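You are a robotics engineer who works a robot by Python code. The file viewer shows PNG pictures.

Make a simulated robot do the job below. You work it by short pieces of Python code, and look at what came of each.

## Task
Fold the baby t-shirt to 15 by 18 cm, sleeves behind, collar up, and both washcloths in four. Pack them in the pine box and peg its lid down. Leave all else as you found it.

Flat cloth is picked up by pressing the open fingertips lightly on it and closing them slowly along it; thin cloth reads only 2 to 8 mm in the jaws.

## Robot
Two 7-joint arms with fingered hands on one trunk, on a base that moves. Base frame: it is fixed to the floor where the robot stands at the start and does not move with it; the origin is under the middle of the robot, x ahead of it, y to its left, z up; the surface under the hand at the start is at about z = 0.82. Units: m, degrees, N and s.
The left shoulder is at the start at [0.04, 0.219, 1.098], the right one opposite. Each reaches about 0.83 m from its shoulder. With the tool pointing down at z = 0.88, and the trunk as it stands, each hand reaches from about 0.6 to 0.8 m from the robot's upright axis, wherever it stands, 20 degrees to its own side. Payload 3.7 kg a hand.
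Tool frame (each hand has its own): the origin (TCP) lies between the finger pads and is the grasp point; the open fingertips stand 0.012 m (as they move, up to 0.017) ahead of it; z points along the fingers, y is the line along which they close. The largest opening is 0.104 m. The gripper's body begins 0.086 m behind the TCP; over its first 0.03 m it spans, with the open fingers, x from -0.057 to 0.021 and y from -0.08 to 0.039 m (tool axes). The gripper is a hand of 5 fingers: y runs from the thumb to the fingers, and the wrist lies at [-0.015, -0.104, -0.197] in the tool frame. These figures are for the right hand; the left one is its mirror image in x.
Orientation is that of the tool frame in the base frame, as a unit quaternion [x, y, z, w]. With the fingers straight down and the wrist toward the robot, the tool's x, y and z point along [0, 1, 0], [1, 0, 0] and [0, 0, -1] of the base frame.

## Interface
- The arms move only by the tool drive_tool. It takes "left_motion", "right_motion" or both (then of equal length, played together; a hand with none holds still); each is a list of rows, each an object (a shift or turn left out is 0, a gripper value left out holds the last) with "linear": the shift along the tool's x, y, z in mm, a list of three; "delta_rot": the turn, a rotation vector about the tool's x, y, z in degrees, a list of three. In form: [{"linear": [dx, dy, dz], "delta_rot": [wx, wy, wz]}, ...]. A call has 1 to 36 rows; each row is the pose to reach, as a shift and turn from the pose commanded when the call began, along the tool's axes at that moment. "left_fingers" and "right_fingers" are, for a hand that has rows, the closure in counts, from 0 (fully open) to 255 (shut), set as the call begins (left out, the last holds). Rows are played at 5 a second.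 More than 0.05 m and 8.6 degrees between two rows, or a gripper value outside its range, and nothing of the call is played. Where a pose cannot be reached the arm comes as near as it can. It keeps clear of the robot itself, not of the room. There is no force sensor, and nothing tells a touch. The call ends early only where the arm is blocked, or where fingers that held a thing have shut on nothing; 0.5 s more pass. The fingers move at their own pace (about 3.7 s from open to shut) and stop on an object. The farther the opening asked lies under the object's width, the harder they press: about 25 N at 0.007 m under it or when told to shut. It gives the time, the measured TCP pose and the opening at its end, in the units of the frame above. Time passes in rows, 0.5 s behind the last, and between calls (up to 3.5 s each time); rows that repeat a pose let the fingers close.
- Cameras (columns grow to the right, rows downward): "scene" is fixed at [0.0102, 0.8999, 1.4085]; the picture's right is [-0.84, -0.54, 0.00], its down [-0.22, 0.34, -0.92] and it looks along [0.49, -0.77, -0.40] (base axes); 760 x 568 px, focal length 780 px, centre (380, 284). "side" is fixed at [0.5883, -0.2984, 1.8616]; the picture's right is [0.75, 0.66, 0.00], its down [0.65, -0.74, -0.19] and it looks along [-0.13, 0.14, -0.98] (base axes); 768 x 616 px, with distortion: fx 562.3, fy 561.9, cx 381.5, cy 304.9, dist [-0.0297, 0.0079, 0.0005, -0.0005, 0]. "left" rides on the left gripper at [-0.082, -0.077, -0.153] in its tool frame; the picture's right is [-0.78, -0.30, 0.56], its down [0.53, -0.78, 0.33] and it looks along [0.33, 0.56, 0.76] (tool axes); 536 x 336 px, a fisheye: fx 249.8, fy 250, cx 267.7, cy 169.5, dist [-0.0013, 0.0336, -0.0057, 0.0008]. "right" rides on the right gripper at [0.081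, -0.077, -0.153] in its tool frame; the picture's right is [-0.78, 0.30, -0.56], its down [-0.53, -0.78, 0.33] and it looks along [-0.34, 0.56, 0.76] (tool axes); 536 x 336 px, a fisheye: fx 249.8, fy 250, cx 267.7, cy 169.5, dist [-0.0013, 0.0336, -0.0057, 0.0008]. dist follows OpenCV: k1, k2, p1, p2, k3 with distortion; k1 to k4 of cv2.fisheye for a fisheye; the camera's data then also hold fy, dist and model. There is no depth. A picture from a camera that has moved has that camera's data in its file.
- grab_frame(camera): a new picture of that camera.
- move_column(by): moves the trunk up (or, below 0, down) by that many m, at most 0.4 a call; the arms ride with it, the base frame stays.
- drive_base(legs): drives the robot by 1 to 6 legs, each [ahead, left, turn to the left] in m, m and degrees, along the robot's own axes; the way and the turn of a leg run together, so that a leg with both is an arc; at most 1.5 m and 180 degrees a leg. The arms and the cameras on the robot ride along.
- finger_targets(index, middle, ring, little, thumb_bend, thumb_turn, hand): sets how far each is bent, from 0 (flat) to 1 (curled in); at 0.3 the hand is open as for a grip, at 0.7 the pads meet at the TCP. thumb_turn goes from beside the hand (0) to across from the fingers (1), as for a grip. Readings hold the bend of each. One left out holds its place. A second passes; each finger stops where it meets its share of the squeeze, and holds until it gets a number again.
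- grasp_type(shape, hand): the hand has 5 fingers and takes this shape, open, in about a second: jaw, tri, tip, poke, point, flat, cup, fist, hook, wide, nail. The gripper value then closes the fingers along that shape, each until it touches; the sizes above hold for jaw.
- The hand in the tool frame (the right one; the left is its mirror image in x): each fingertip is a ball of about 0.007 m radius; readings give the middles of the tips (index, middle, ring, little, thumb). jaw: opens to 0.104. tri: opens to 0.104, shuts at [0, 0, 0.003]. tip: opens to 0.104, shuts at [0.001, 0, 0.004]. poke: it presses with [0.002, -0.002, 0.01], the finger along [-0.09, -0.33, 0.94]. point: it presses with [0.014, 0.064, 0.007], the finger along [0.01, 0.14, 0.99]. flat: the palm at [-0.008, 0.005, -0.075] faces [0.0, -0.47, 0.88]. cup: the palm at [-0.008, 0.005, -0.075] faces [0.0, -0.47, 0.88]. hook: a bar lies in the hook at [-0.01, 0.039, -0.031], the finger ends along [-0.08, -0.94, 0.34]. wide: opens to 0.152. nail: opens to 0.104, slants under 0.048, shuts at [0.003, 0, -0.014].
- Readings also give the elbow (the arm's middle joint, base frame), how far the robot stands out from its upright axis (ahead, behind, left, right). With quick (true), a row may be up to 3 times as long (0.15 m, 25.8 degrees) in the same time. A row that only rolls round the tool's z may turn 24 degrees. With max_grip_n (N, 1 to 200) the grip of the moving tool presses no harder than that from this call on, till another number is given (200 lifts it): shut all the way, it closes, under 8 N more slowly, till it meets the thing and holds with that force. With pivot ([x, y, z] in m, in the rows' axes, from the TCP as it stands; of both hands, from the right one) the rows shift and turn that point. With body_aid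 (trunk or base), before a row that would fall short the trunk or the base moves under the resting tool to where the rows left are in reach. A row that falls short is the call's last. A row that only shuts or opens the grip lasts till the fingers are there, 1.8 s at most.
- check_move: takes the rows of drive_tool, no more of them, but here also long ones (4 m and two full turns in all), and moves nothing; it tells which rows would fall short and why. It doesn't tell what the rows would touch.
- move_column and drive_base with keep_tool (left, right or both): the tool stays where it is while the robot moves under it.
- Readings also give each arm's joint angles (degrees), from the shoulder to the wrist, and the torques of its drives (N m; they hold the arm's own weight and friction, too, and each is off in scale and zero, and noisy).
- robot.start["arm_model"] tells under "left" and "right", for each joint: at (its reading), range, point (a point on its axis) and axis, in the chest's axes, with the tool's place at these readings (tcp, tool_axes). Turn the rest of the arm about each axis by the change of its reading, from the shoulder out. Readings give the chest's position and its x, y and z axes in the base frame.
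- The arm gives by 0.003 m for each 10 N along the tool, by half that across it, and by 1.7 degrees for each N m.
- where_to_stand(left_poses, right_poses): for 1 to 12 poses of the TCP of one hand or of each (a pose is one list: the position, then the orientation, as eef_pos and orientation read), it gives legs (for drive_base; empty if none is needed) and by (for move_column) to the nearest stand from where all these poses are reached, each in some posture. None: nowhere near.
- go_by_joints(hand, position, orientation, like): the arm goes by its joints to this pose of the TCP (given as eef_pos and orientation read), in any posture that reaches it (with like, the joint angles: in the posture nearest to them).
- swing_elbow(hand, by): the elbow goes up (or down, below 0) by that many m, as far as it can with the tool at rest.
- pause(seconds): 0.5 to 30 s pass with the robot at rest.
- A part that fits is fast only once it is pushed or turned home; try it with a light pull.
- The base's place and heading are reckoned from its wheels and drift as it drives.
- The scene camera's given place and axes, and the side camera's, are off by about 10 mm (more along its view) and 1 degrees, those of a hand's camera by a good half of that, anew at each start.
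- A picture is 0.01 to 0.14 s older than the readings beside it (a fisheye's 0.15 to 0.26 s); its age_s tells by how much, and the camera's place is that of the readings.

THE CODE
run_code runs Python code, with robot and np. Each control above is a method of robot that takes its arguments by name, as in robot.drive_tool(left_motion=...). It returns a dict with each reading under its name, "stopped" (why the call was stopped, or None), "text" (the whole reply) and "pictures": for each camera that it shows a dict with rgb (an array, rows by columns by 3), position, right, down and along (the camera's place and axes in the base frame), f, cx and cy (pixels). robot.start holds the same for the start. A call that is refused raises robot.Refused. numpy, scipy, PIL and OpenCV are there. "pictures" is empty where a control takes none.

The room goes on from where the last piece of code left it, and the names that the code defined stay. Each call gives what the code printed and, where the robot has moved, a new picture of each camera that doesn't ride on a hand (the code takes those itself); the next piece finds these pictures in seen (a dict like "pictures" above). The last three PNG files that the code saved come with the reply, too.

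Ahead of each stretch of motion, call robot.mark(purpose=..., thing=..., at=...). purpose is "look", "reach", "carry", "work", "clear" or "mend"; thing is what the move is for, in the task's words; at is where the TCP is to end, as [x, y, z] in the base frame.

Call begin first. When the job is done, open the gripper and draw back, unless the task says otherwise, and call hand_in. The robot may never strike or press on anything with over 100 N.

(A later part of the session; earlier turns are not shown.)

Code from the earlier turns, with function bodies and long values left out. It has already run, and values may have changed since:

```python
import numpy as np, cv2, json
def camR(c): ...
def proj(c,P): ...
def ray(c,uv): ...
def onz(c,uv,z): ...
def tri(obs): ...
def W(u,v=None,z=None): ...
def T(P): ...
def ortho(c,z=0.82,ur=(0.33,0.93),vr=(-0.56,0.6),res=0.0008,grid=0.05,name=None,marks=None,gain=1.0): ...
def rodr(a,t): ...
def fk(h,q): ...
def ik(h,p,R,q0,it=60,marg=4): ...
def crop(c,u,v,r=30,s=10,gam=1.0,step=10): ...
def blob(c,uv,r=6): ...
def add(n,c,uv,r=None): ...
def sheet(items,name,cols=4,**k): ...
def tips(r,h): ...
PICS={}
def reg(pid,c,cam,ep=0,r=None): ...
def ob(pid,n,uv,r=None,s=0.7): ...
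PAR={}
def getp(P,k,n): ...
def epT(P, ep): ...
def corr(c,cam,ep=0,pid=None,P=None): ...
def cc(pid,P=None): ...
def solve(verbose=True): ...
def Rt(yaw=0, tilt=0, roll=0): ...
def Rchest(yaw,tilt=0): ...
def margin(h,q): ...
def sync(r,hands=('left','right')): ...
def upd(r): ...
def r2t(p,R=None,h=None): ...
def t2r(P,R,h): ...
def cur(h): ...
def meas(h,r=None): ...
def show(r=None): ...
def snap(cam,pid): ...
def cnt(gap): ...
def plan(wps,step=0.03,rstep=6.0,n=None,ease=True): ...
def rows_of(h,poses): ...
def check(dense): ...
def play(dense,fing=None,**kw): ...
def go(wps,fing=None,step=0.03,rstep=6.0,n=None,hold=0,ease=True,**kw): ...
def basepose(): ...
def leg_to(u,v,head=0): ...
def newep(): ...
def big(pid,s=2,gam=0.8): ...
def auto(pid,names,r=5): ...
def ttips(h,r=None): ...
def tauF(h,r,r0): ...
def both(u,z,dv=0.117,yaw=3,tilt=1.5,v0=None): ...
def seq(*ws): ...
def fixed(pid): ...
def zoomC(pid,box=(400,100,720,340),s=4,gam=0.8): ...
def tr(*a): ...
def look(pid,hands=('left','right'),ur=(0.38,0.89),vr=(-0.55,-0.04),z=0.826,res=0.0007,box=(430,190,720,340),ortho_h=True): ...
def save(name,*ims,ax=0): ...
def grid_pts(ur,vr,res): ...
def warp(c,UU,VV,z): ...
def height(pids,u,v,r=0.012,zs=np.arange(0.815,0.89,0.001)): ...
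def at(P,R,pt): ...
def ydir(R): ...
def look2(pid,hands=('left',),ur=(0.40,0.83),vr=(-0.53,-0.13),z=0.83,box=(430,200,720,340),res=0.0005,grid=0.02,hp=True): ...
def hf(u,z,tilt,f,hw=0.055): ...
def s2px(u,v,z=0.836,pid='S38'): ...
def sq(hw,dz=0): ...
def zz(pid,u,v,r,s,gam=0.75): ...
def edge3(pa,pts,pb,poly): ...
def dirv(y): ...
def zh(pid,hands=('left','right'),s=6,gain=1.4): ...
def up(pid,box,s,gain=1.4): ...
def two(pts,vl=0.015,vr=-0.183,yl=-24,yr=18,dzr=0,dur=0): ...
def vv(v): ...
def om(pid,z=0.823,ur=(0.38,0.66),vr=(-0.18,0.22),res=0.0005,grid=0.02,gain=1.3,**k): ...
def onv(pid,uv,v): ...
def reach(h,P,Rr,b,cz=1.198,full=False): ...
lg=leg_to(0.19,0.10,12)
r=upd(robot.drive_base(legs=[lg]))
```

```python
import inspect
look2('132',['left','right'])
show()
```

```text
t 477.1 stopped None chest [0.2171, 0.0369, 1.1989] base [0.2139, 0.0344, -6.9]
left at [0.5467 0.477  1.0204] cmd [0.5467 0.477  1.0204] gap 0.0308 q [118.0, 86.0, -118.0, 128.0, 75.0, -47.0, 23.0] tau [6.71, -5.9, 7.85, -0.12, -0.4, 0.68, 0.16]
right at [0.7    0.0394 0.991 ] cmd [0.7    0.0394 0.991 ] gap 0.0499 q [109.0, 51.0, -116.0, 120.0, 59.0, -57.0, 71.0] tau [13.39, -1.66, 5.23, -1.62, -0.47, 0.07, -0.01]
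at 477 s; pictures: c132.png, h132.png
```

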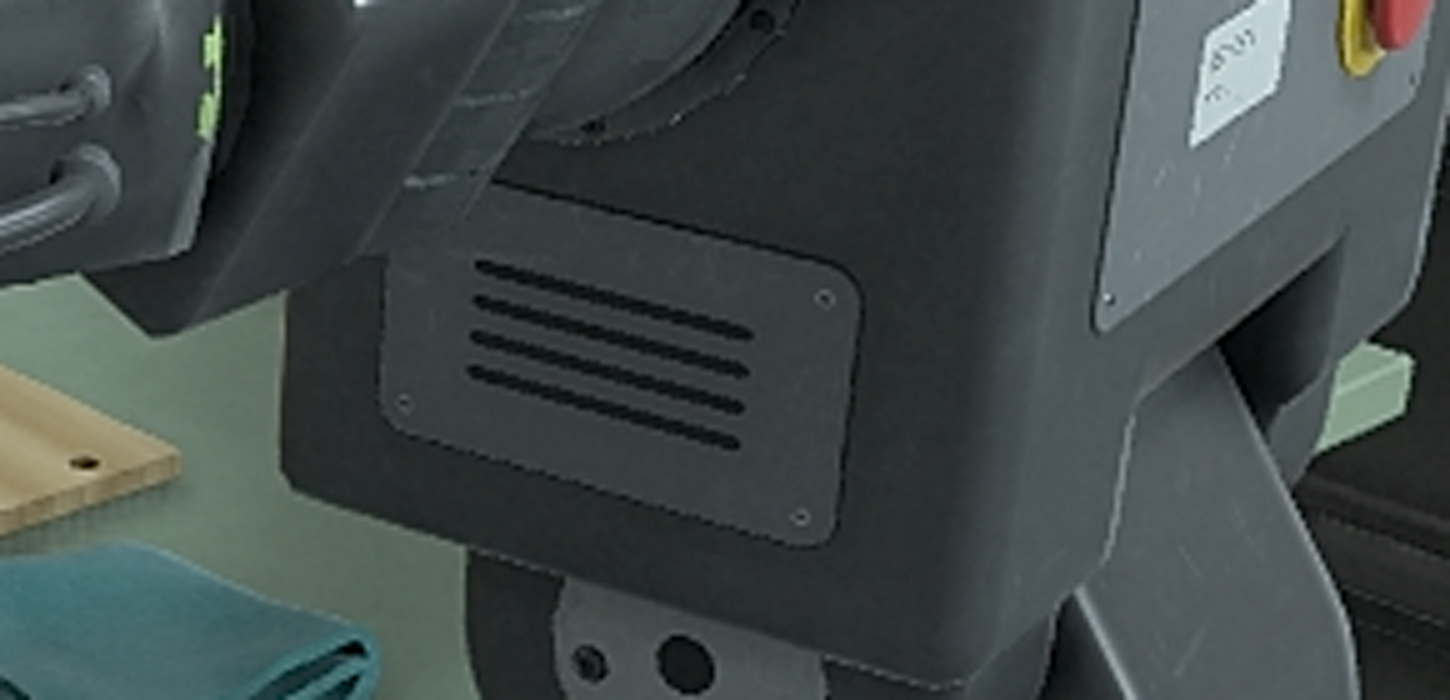

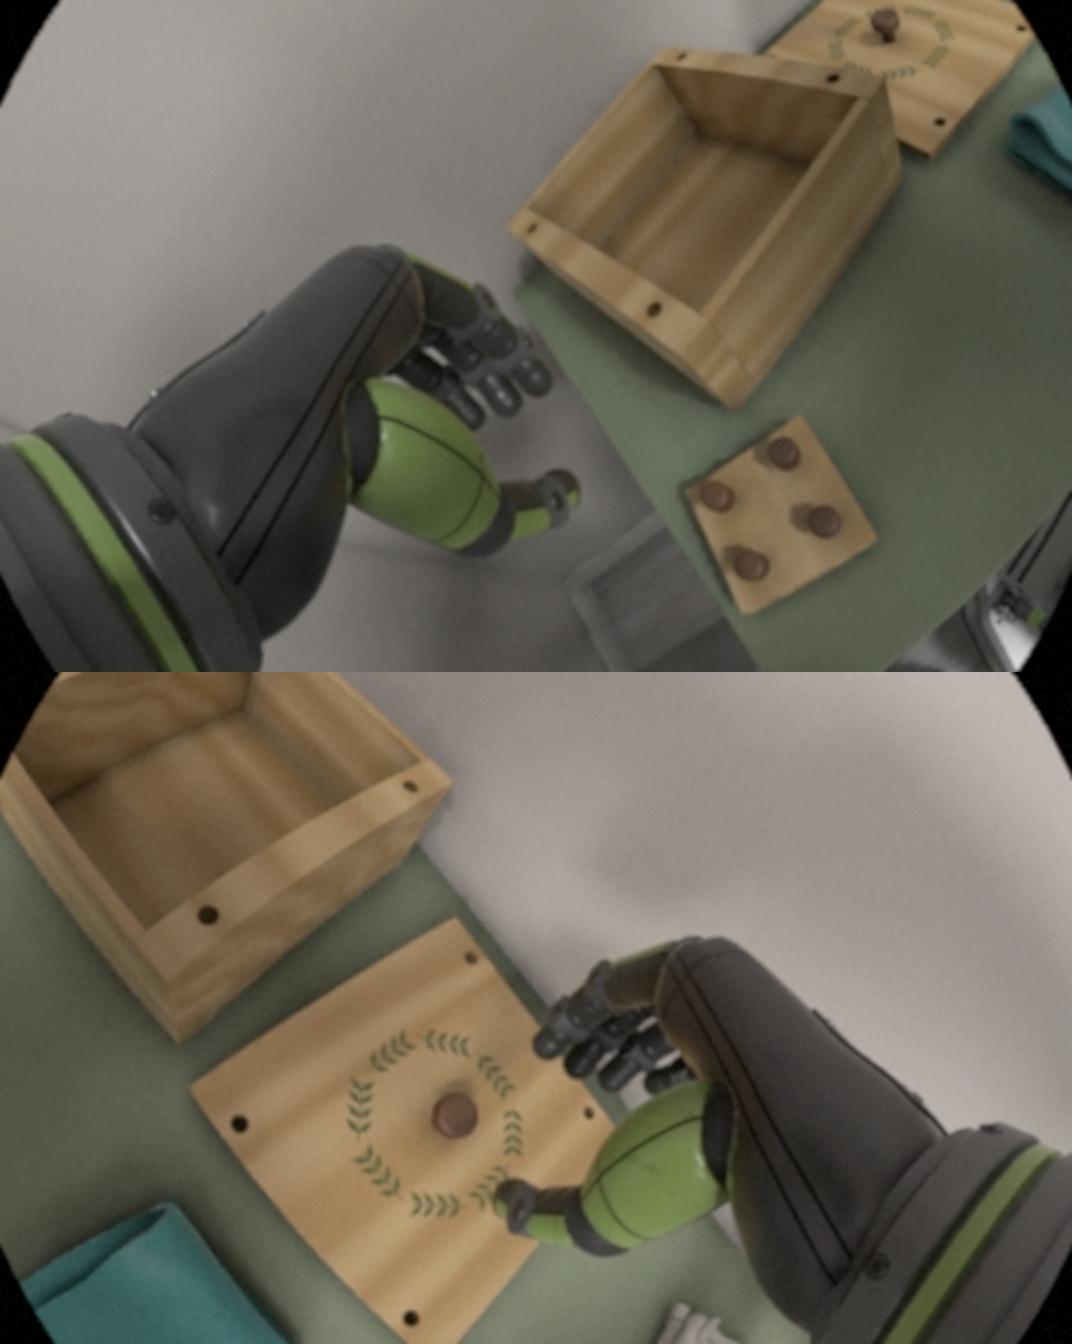

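```python
save('s.png',cv2.resize(PICS['S132']['c']['rgb'],None,fx=1.6,fy=1.6,interpolation=cv2.INTER_CUBIC))
save('m.png',om('S132',z=0.84,ur=(0.38,0.90),vr=(-0.53,0.20),res=0.0006,grid=0.02))
save('c.png',cv2.resize(PICS['C132']['c']['rgb'],None,fx=1.6,fy=1.6,interpolation=cv2.INTER_CUBIC))
print([k for k in PICS.keys()][-80:])
```

```text
['L112', 'R112', 'S113', 'C113', 'L113', 'R113', 'S114', 'C114', 'R114', 'S115', 'C115', 'L115', 'R115', 'S116', 'C116', 'L116', 'R116', 'S117', 'C117', 'L117', 'R117', 'S118', 'C118', 'L118', 'R118', 'S119', 'C119', 'L119', 'R119', 'S120', 'C120', 'L120', 'R120', 'S121', 'C121', 'L121', 'R121', 'S122', 'C122', 'L122', 'R122', 'S123', 'C123', 'L123', 'R123', 'S124', 'C124', 'L124', 'R124', 'S125', 'C125', 'L125', 'R125', 'S126', 'C126', 'L126', 'R126', 'S127', 'C127', 'L127', 'R127', 'S128', 'C128', 'L128', 'R128', 'S129', 'C129', 'L129', 'R129', 'S130', 'C130', 'R130', 'S131', 'C131', 'L131', 'R131', 'S132', 'C132', 'L132', 'R132']
at 477 s; pictures: s.png, m.png, c.png
```

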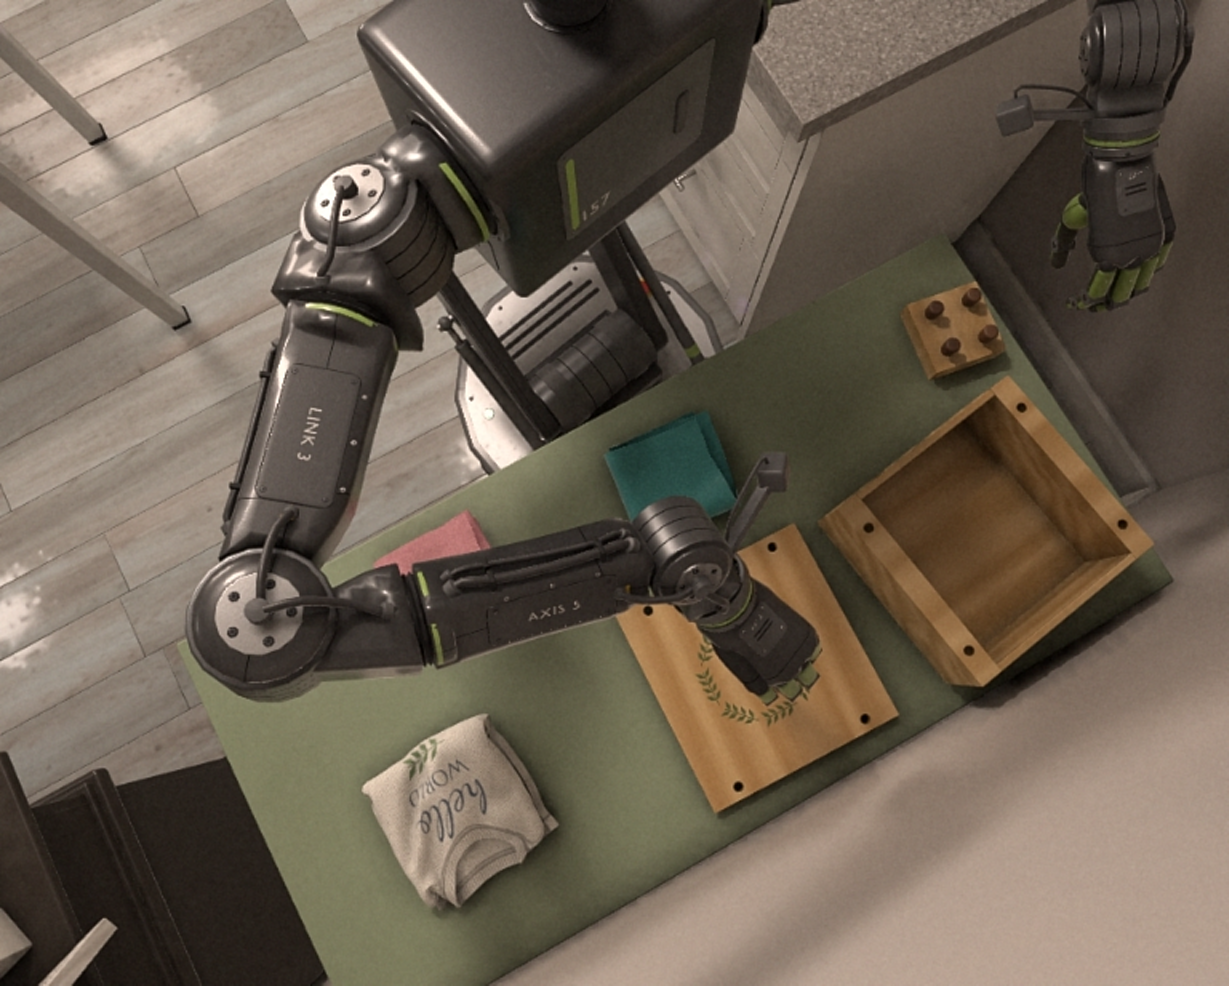

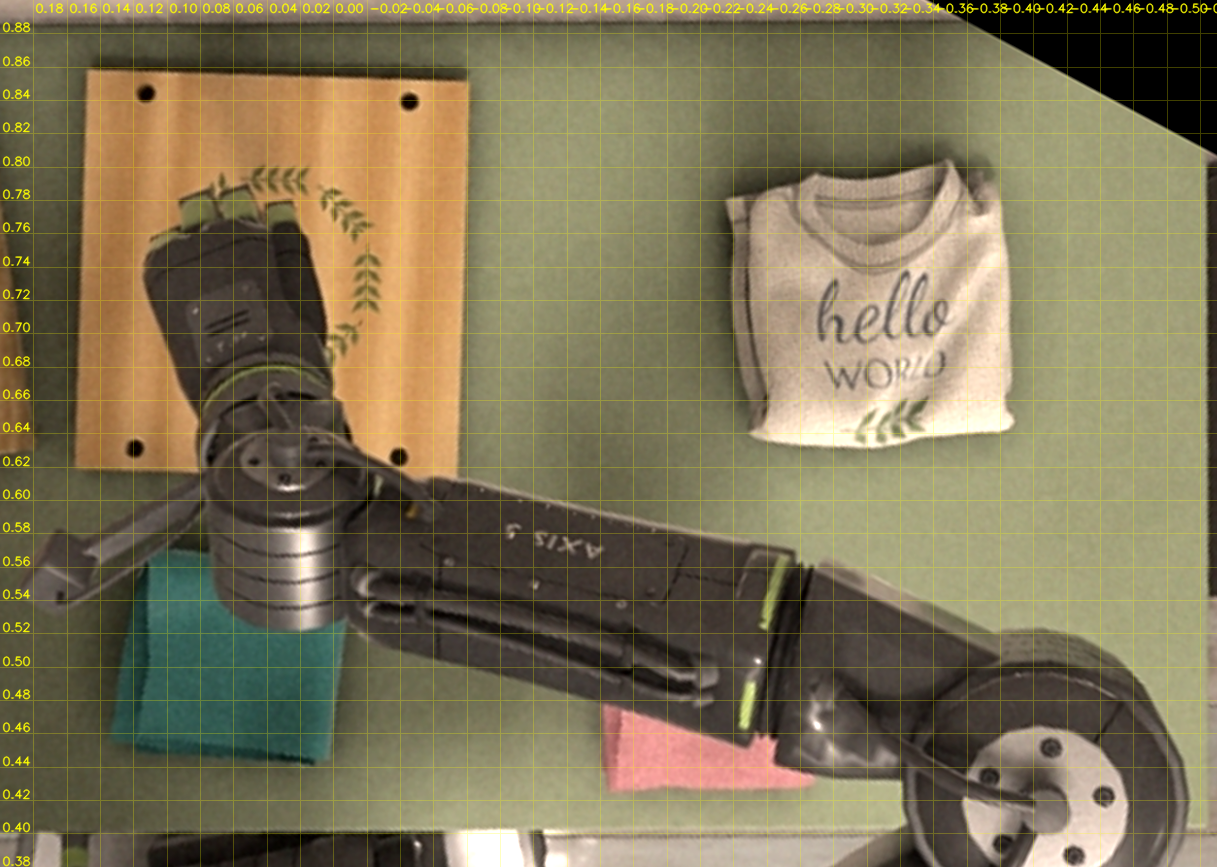

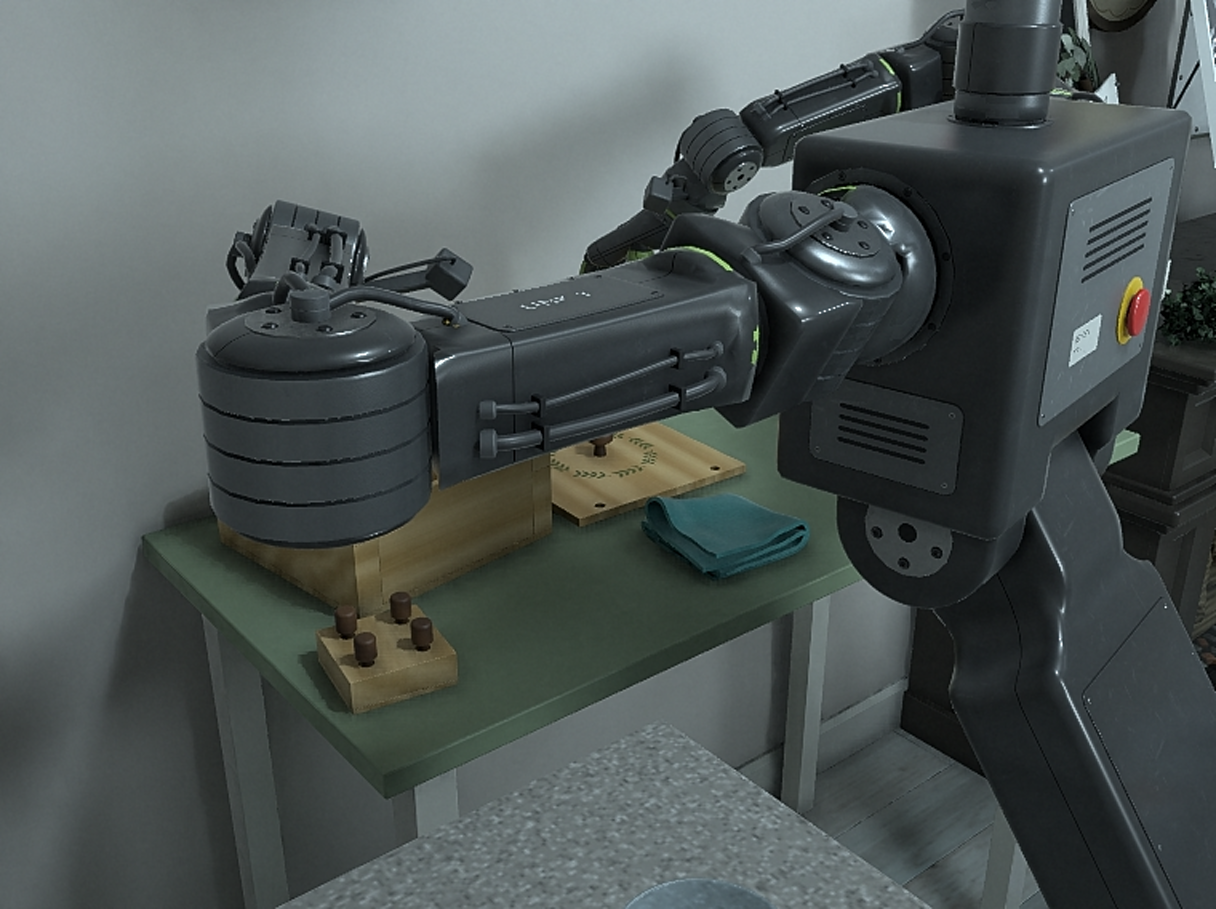

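```python
import re
res=[]
for k in PICS:
    m=re.match(r'([LRC])(\d+)',k)
    if not m or int(m.group(2))<60: continue
    c=cc(k)
    try:
        uv=proj(c,W(0.66,-0.30,0.835))
    except Exception as e:
        print(e); break
    uv=np.array(uv).ravel()
    h,w=c['rgb'].shape[:2]
    d=np.linalg.norm(np.array(c['position'])-W(0.66,-0.30,0.835))
    if 20<uv[0]<w-20 and 15<uv[1]<h-15 and k[0]!='C': res.append((k,uv.round().tolist(),T(np.array(c['position'])).round(2).tolist(),round(d,2)))
for x in res: print(x)
```

```text
('R60', [329.0, 283.0], [0.41, -0.32, 1.07], np.float64(0.34))
('L61', [232.0, 111.0], [0.38, -0.09, 1.02], np.float64(0.4))
('L62', [223.0, 120.0], [0.34, -0.1, 0.96], np.float64(0.4))
('R62', [329.0, 283.0], [0.41, -0.32, 1.07], np.float64(0.34))
('L63', [289.0, 25.0], [0.38, -0.19, 0.98], np.float64(0.34))
('R63', [329.0, 283.0], [0.41, -0.32, 1.07], np.float64(0.34))
('L64', [298.0, 34.0], [0.4, -0.2, 1.01], np.float64(0.33))
('R64', [329.0, 283.0], [0.41, -0.32, 1.07], np.float64(0.34))
('L65', [315.0, 22.0], [0.38, -0.18, 1.0], np.float64(0.35))
('R65', [329.0, 283.0], [0.41, -0.32, 1.07], np.float64(0.34))
('L66', [275.0, 85.0], [0.31, -0.19, 0.96], np.float64(0.39))
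('R66', [360.0, 252.0], [0.4, -0.49, 0.95], np.float64(0.34))
('L67', [275.0, 85.0], [0.31, -0.19, 0.96], np.float64(0.39))
('R67', [356.0, 199.0], [0.4, -0.49, 1.05], np.float64(0.39))
('L68', [332.0, 49.0], [0.38, -0.19, 1.0], np.float64(0.35))
('L70', [343.0, 31.0], [0.43, -0.22, 1.01], np.float64(0.3))
('R70', [343.0, 208.0], [0.39, -0.47, 1.07], np.float64(0.4))
('R71', [343.0, 208.0], [0.39, -0.47, 1.07], np.float64(0.4))
('R72', [407.0, 225.0], [0.36, -0.42, 1.0], np.float64(0.37))
('L73', [357.0, 24.0], [0.35, -0.09, 1.07], np.float64(0.44))
('R73', [375.0, 238.0], [0.39, -0.44, 1.03], np.float64(0.36))
('R74a', [391.0, 242.0], [0.4, -0.44, 0.99], np.float64(0.33))
('L74', [357.0, 23.0], [0.35, -0.08, 1.07], np.float64(0.44))
('R74', [363.0, 270.0], [0.4, -0.41, 1.03], np.float64(0.34))
('R75', [394.0, 238.0], [0.4, -0.43, 1.0], np.float64(0.33))
('R76', [380.0, 238.0], [0.4, -0.45, 1.01], np.float64(0.35))
('R77a', [390.0, 235.0], [0.4, -0.46, 0.99], np.float64(0.34))
('R77b', [388.0, 248.0], [0.4, -0.45, 0.99], np.float64(0.33))
('L77', [357.0, 23.0], [0.35, -0.08, 1.07], np.float64(0.44))
('R77', [364.0, 265.0], [0.4, -0.41, 1.03], np.float64(0.35))
('R86', [396.0, 272.0], [0.39, -0.01, 1.03], np.float64(0.44))
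('L89', [435.0, 61.0], [0.34, 0.1, 1.21], np.float64(0.64))
('R89', [309.0, 285.0], [0.34, -0.02, 1.22], np.float64(0.57))
('L90', [435.0, 61.0], [0.34, 0.1, 1.21], np.float64(0.64))
('R90', [309.0, 285.0], [0.34, -0.02, 1.22], np.float64(0.57))
('R91', [346.0, 311.0], [0.5, -0.05, 1.07], np.float64(0.38))
('R92', [346.0, 311.0], [0.5, -0.05, 1.07], np.float64(0.38))
('R93', [410.0, 234.0], [0.44, -0.03, 1.04], np.float64(0.41))
('R94', [411.0, 247.0], [0.44, -0.04, 1.01], np.float64(0.39))
('R95', [399.0, 259.0], [0.46, -0.03, 1.03], np.float64(0.39))
('R96', [379.0, 249.0], [0.42, -0.04, 1.06], np.float64(0.42))
('L99', [249.0, 18.0], [0.3, 0.33, 1.08], np.float64(0.77))
('R99', [433.0, 308.0], [0.35, 0.1, 1.02], np.float64(0.54))
('L100', [249.0, 18.0], [0.3, 0.33, 1.08], np.float64(0.77))
('R100', [424.0, 312.0], [0.38, 0.12, 1.04], np.float64(0.55))
('L101', [249.0, 18.0], [0.3, 0.33, 1.08], np.float64(0.77))
('R101', [423.0, 303.0], [0.41, 0.14, 1.06], np.float64(0.55))
('L102', [307.0, 112.0], [0.28, 0.21, 0.92], np.float64(0.64))
('R102', [353.0, 285.0], [0.42, -0.08, 1.08], np.float64(0.41))
('L103', [309.0, 115.0], [0.29, 0.19, 0.92], np.float64(0.62))
('R103', [353.0, 285.0], [0.42, -0.08, 1.08], np.float64(0.41))
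('L104', [293.0, 116.0], [0.29, 0.2, 0.97], np.float64(0.63))
('R104', [353.0, 285.0], [0.42, -0.08, 1.08], np.float64(0.41))
('L105', [293.0, 116.0], [0.29, 0.2, 0.97], np.float64(0.63))
('R105', [353.0, 285.0], [0.42, -0.08, 1.08], np.float64(0.41))
('L106', [293.0, 116.0], [0.29, 0.2, 0.97], np.float64(0.63))
('R106', [353.0, 285.0], [0.42, -0.08, 1.08], np.float64(0.41))
('L107', [266.0, 105.0], [0.27, 0.17, 0.95], np.float64(0.62))
('R107', [352.0, 285.0], [0.42, -0.08, 1.08], np.float64(0.41))
('L108', [266.0, 104.0], [0.27, 0.17, 0.95], np.float64(0.62))
('R108', [353.0, 285.0], [0.42, -0.08, 1.08], np.float64(0.41))
('L109', [281.0, 113.0], [0.26, 0.21, 0.97], np.float64(0.66))
('R109', [353.0, 285.0], [0.42, -0.08, 1.08], np.float64(0.41))
('L110', [303.0, 102.0], [0.37, 0.2, 1.05], np.float64(0.62))
('R110', [411.0, 310.0], [0.27, -0.1, 0.96], np.float64(0.45))
('L111', [303.0, 102.0], [0.37, 0.2, 1.05], np.float64(0.62))
('R111', [415.0, 286.0], [0.33, 0.09, 0.93], np.float64(0.52))
('L112', [347.0, 116.0], [0.39, 0.16, 1.19], np.float64(0.64))
('R112', [362.0, 252.0], [0.36, -0.08, 1.06], np.float64(0.44))
('L113', [347.0, 116.0], [0.39, 0.16, 1.19], np.float64(0.64))
('R113', [362.0, 252.0], [0.36, -0.08, 1.06], np.float64(0.44))
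('R114', [362.0, 252.0], [0.36, -0.08, 1.06], np.float64(0.44))
('L115', [347.0, 115.0], [0.4, 0.16, 1.19], np.float64(0.64))
('R115', [459.0, 180.0], [0.39, 0.12, 1.06], np.float64(0.55))
('L116', [347.0, 115.0], [0.4, 0.16, 1.19], np.float64(0.64))
('R116', [459.0, 180.0], [0.39, 0.12, 1.06], np.float64(0.55))
('L117', [347.0, 115.0], [0.4, 0.16, 1.19], np.float64(0.64))
('R117', [459.0, 179.0], [0.38, 0.13, 1.06], np.float64(0.56))
('L118', [446.0, 80.0], [0.36, 0.08, 1.24], np.float64(0.63))
('R118', [291.0, 285.0], [0.35, -0.05, 1.24], np.float64(0.57))
('L119', [446.0, 80.0], [0.36, 0.08, 1.24], np.float64(0.63))
('R119', [291.0, 285.0], [0.35, -0.05, 1.24], np.float64(0.57))
('R120', [333.0, 318.0], [0.51, -0.05, 1.08], np.float64(0.38))
('R121', [378.0, 243.0], [0.33, -0.07, 0.99], np.float64(0.43))
('R122', [387.0, 232.0], [0.3, -0.06, 0.96], np.float64(0.45))
('R123', [361.0, 246.0], [0.3, -0.07, 1.01], np.float64(0.47))
('R130', [311.0, 220.0], [0.43, -0.09, 1.15], np.float64(0.44))
at 477 s; pictures: none, as the robot has not moved
```

```python
def crop(pid,P,hw=70,hh=50,s=5,gain=1.3):
    c=cc(pid); uv=np.array(proj(c,W(*P))).ravel(); h,w=c['rgb'].shape[:2]
    x0=int(np.clip(uv[0]-hw,0,w-2*hw)); y0=int(np.clip(uv[1]-hh,0,h-2*hh))
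    im=up(pid,(x0,y0,x0+2*hw,y0+2*hh),s,gain); cv2.putText(im,pid,(40,50),0,0.8,(255,0,0),2); return im
Pm=(0.70,-0.31,0.835)
r1=np.concatenate([crop('R94',Pm),crop('R122',Pm)],1); r2=np.concatenate([crop('R66',Pm),crop('R111',Pm)],1)
save('a.png',r1,r2)
r1=np.concatenate([crop('C100',Pm,50,35,7),crop('R91',Pm,70,49,5)],1)
save('b.png',r1,om('S132',z=0.835,ur=(0.60,0.84),vr=(-0.44,-0.20),res=0.0003,grid=0.01))
```

```text
at 477 s; pictures: a.png, b.png
```

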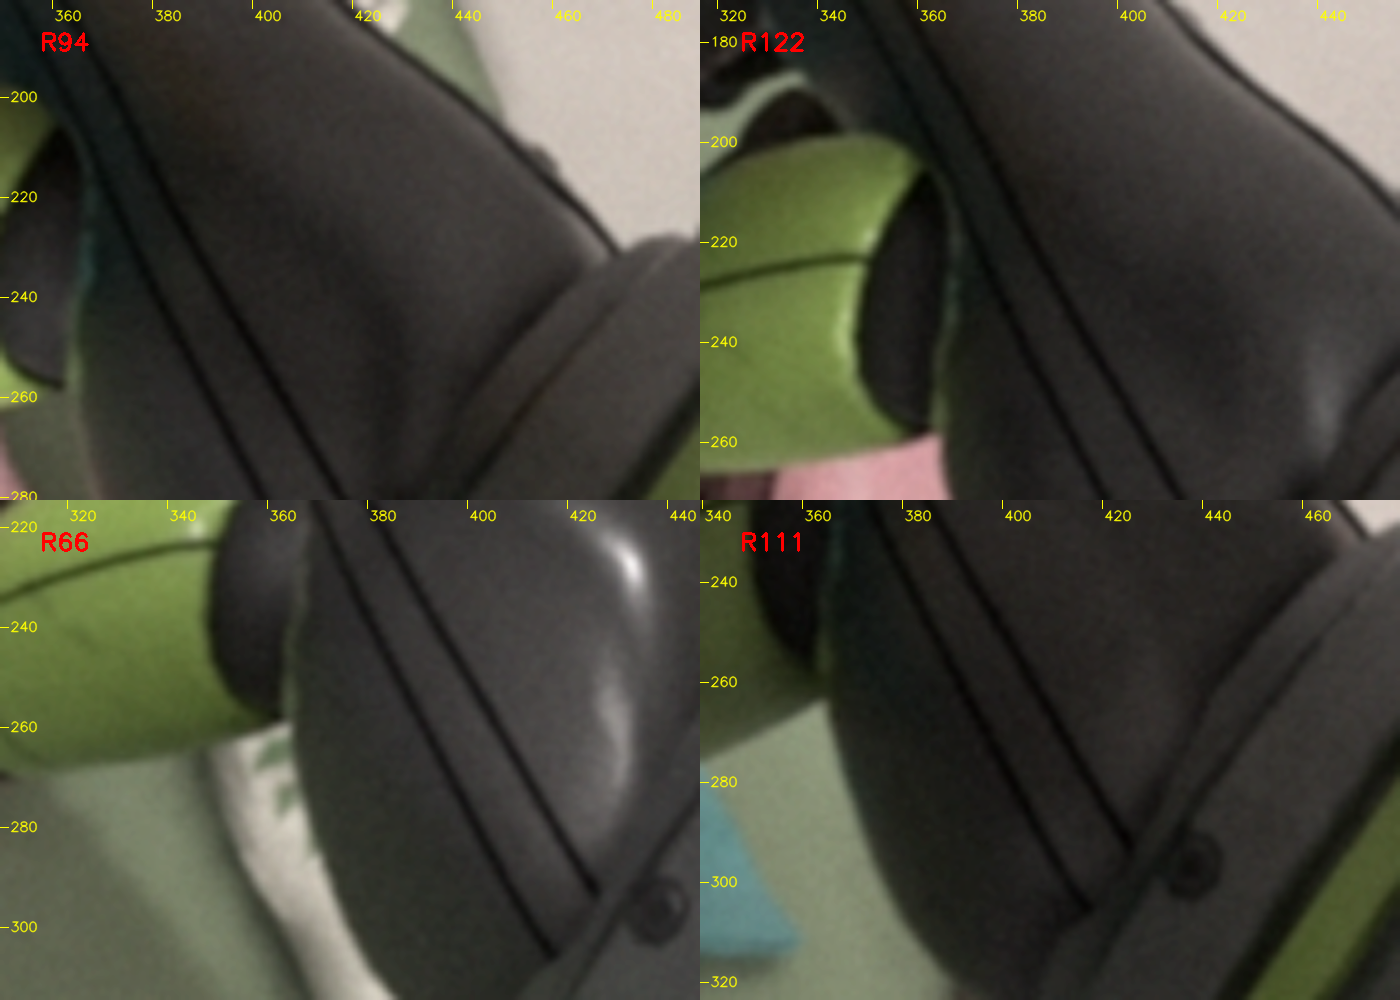

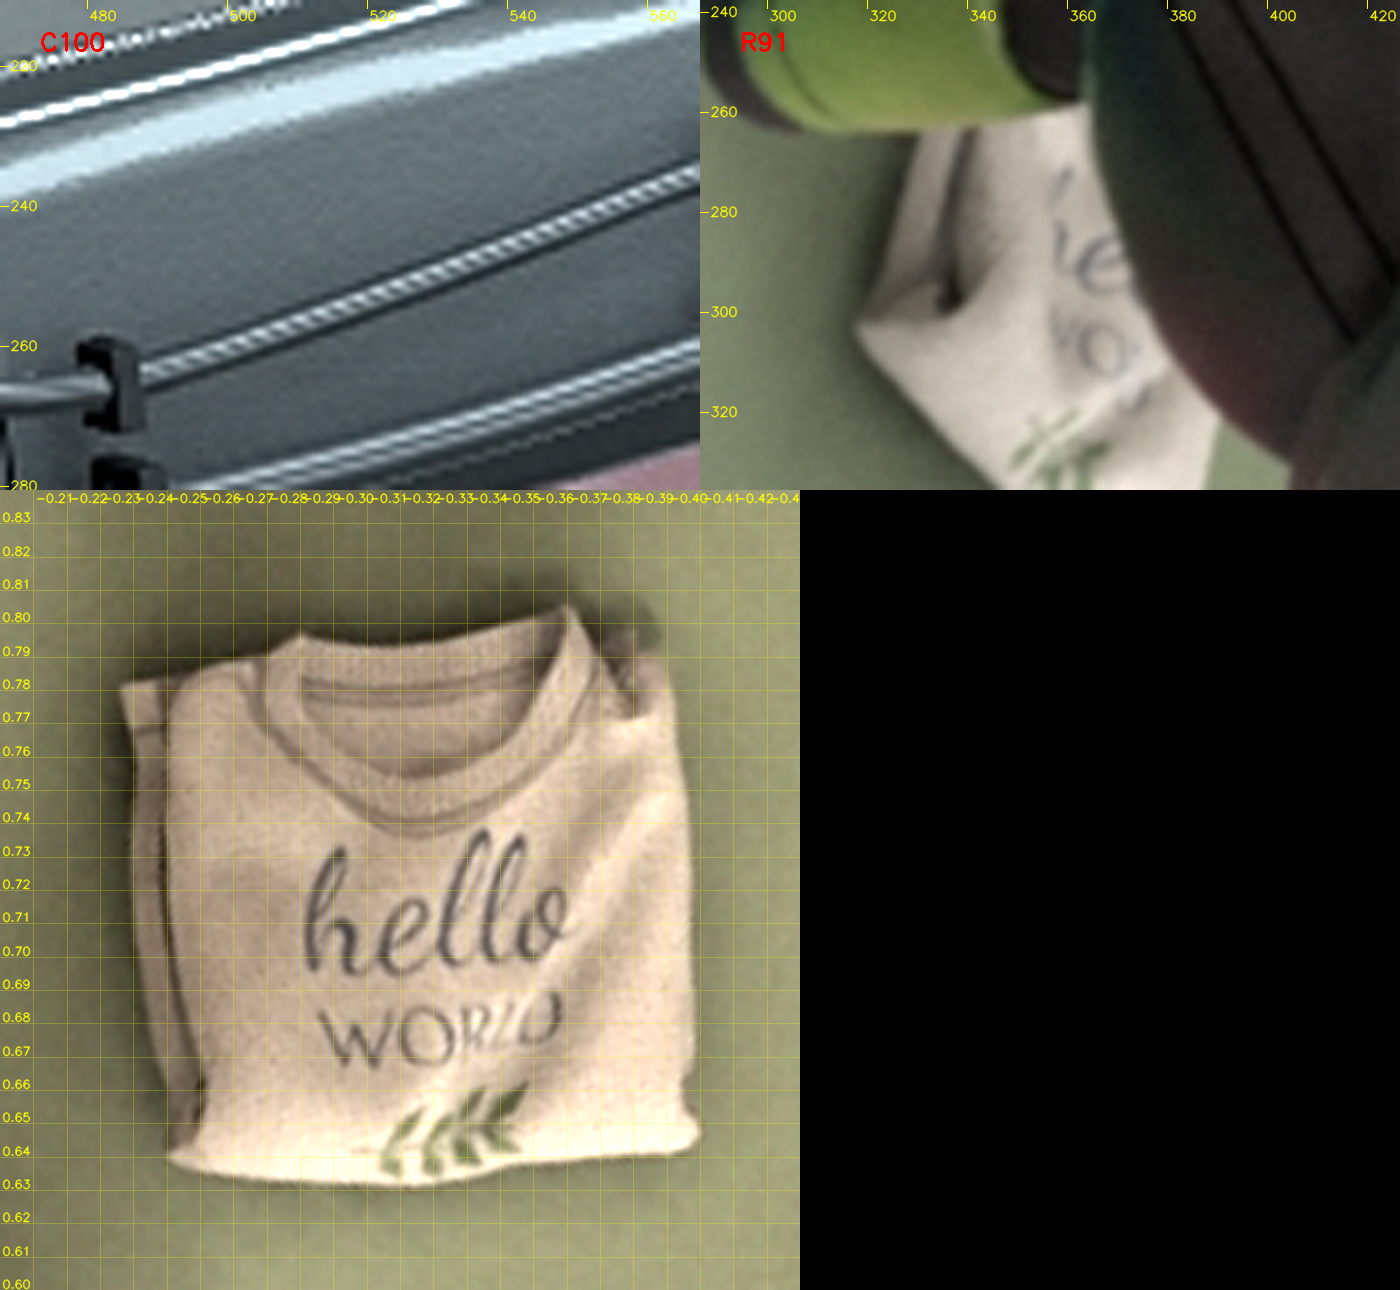

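```python
ks=[k for k in PICS if re.match(r'C(\d+)',k) and int(re.match(r'C(\d+)',k).group(1))>=56]
ims=[]
for k in ks:
    c=cc(k); uv=np.array(proj(c,W(*Pm))).ravel(); x0=int(uv[0]-60); y0=int(uv[1]-35)
    im=np.clip(c['rgb'][y0:y0+70,x0:x0+120]*1.4,0,255).astype(np.uint8).copy(); cv2.putText(im,k,(2,12),0,0.4,(255,0,0),1); ims.append(im)
while len(ims)%11: ims.append(ims[0]*0)
save('a.png',*[np.concatenate(ims[i:i+11],1) for i in range(0,len(ims),11)])
save('b.png',np.concatenate([crop('L62',Pm),crop('L66',Pm)],1),np.concatenate([crop('L102',Pm,35,25,10),crop('L61',Pm)],1))
```

```text
at 477 s; pictures: a.png, b.png
```

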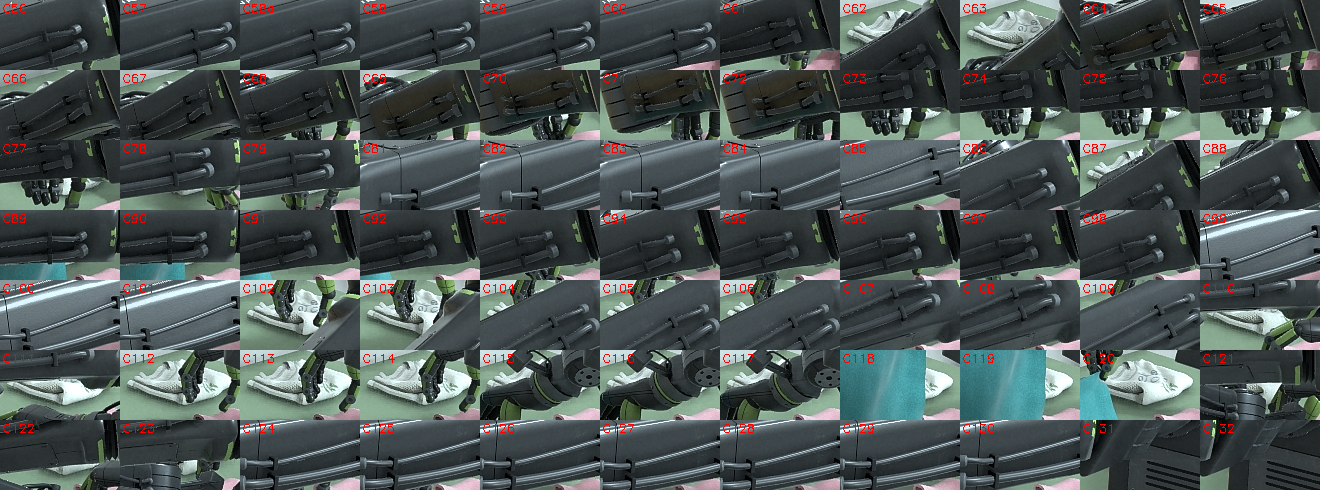

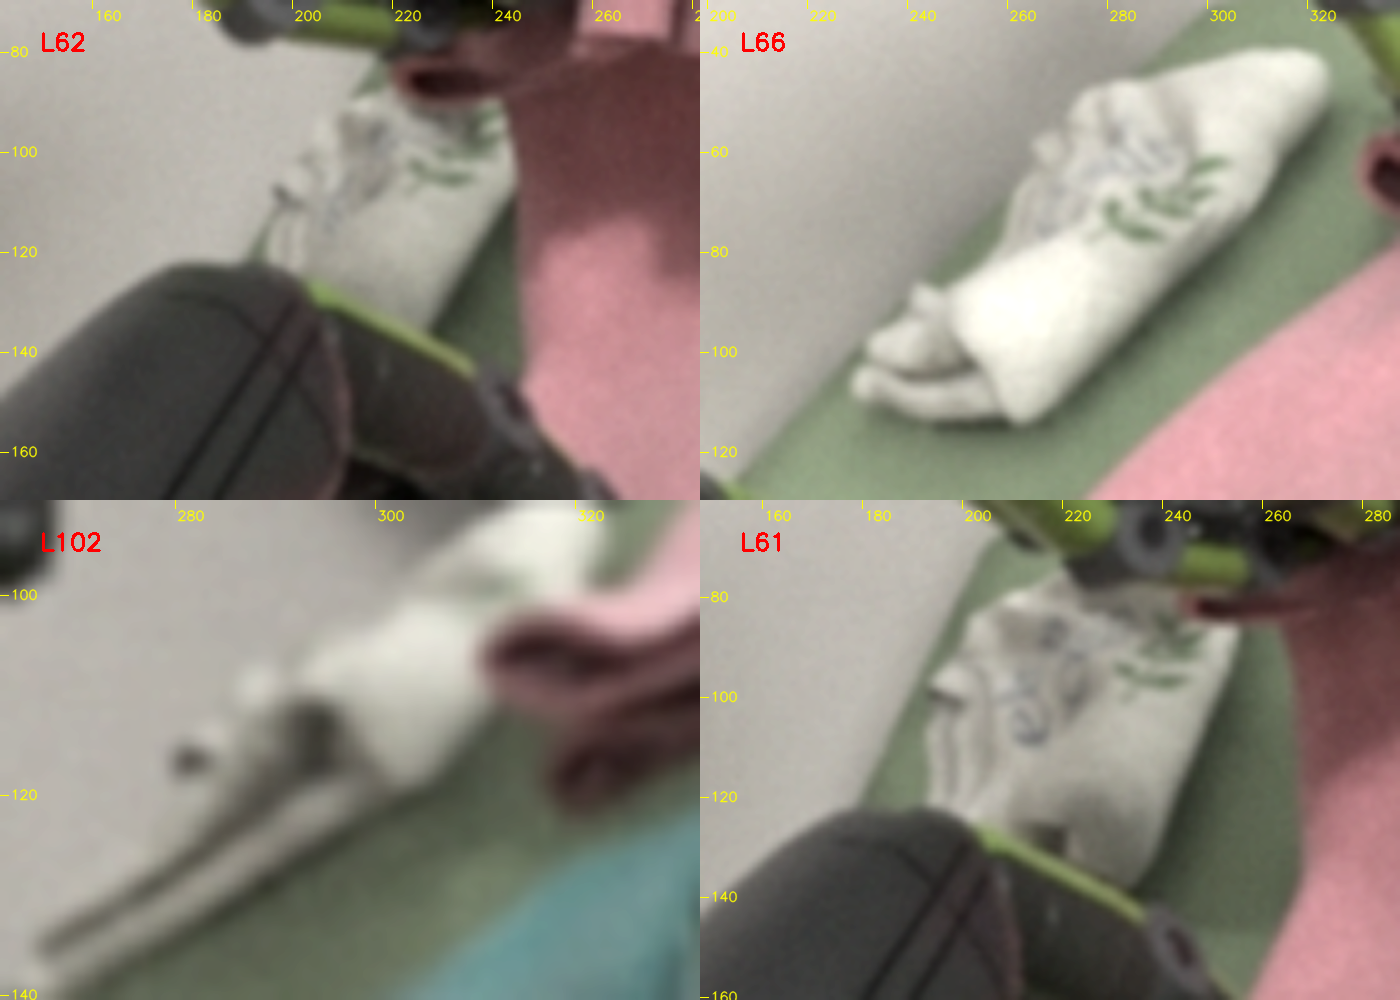

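```python
save('a.png',np.concatenate([crop('C120',Pm,60,35,11,1.15)],1),crop('C63',Pm,60,35,11,1.15))
save('b.png',np.concatenate([crop('L66',Pm,60,45,6,1.1),crop('L67',Pm,60,45,6,1.1)],1),np.concatenate([crop('L68',Pm,60,45,6,1.1),crop('L64',Pm,60,45,6,1.1)],1))
save('c.png',crop('S132',Pm,70,70,7,1.3))
```

```text
at 477 s; pictures: a.png, b.png, c.png
```

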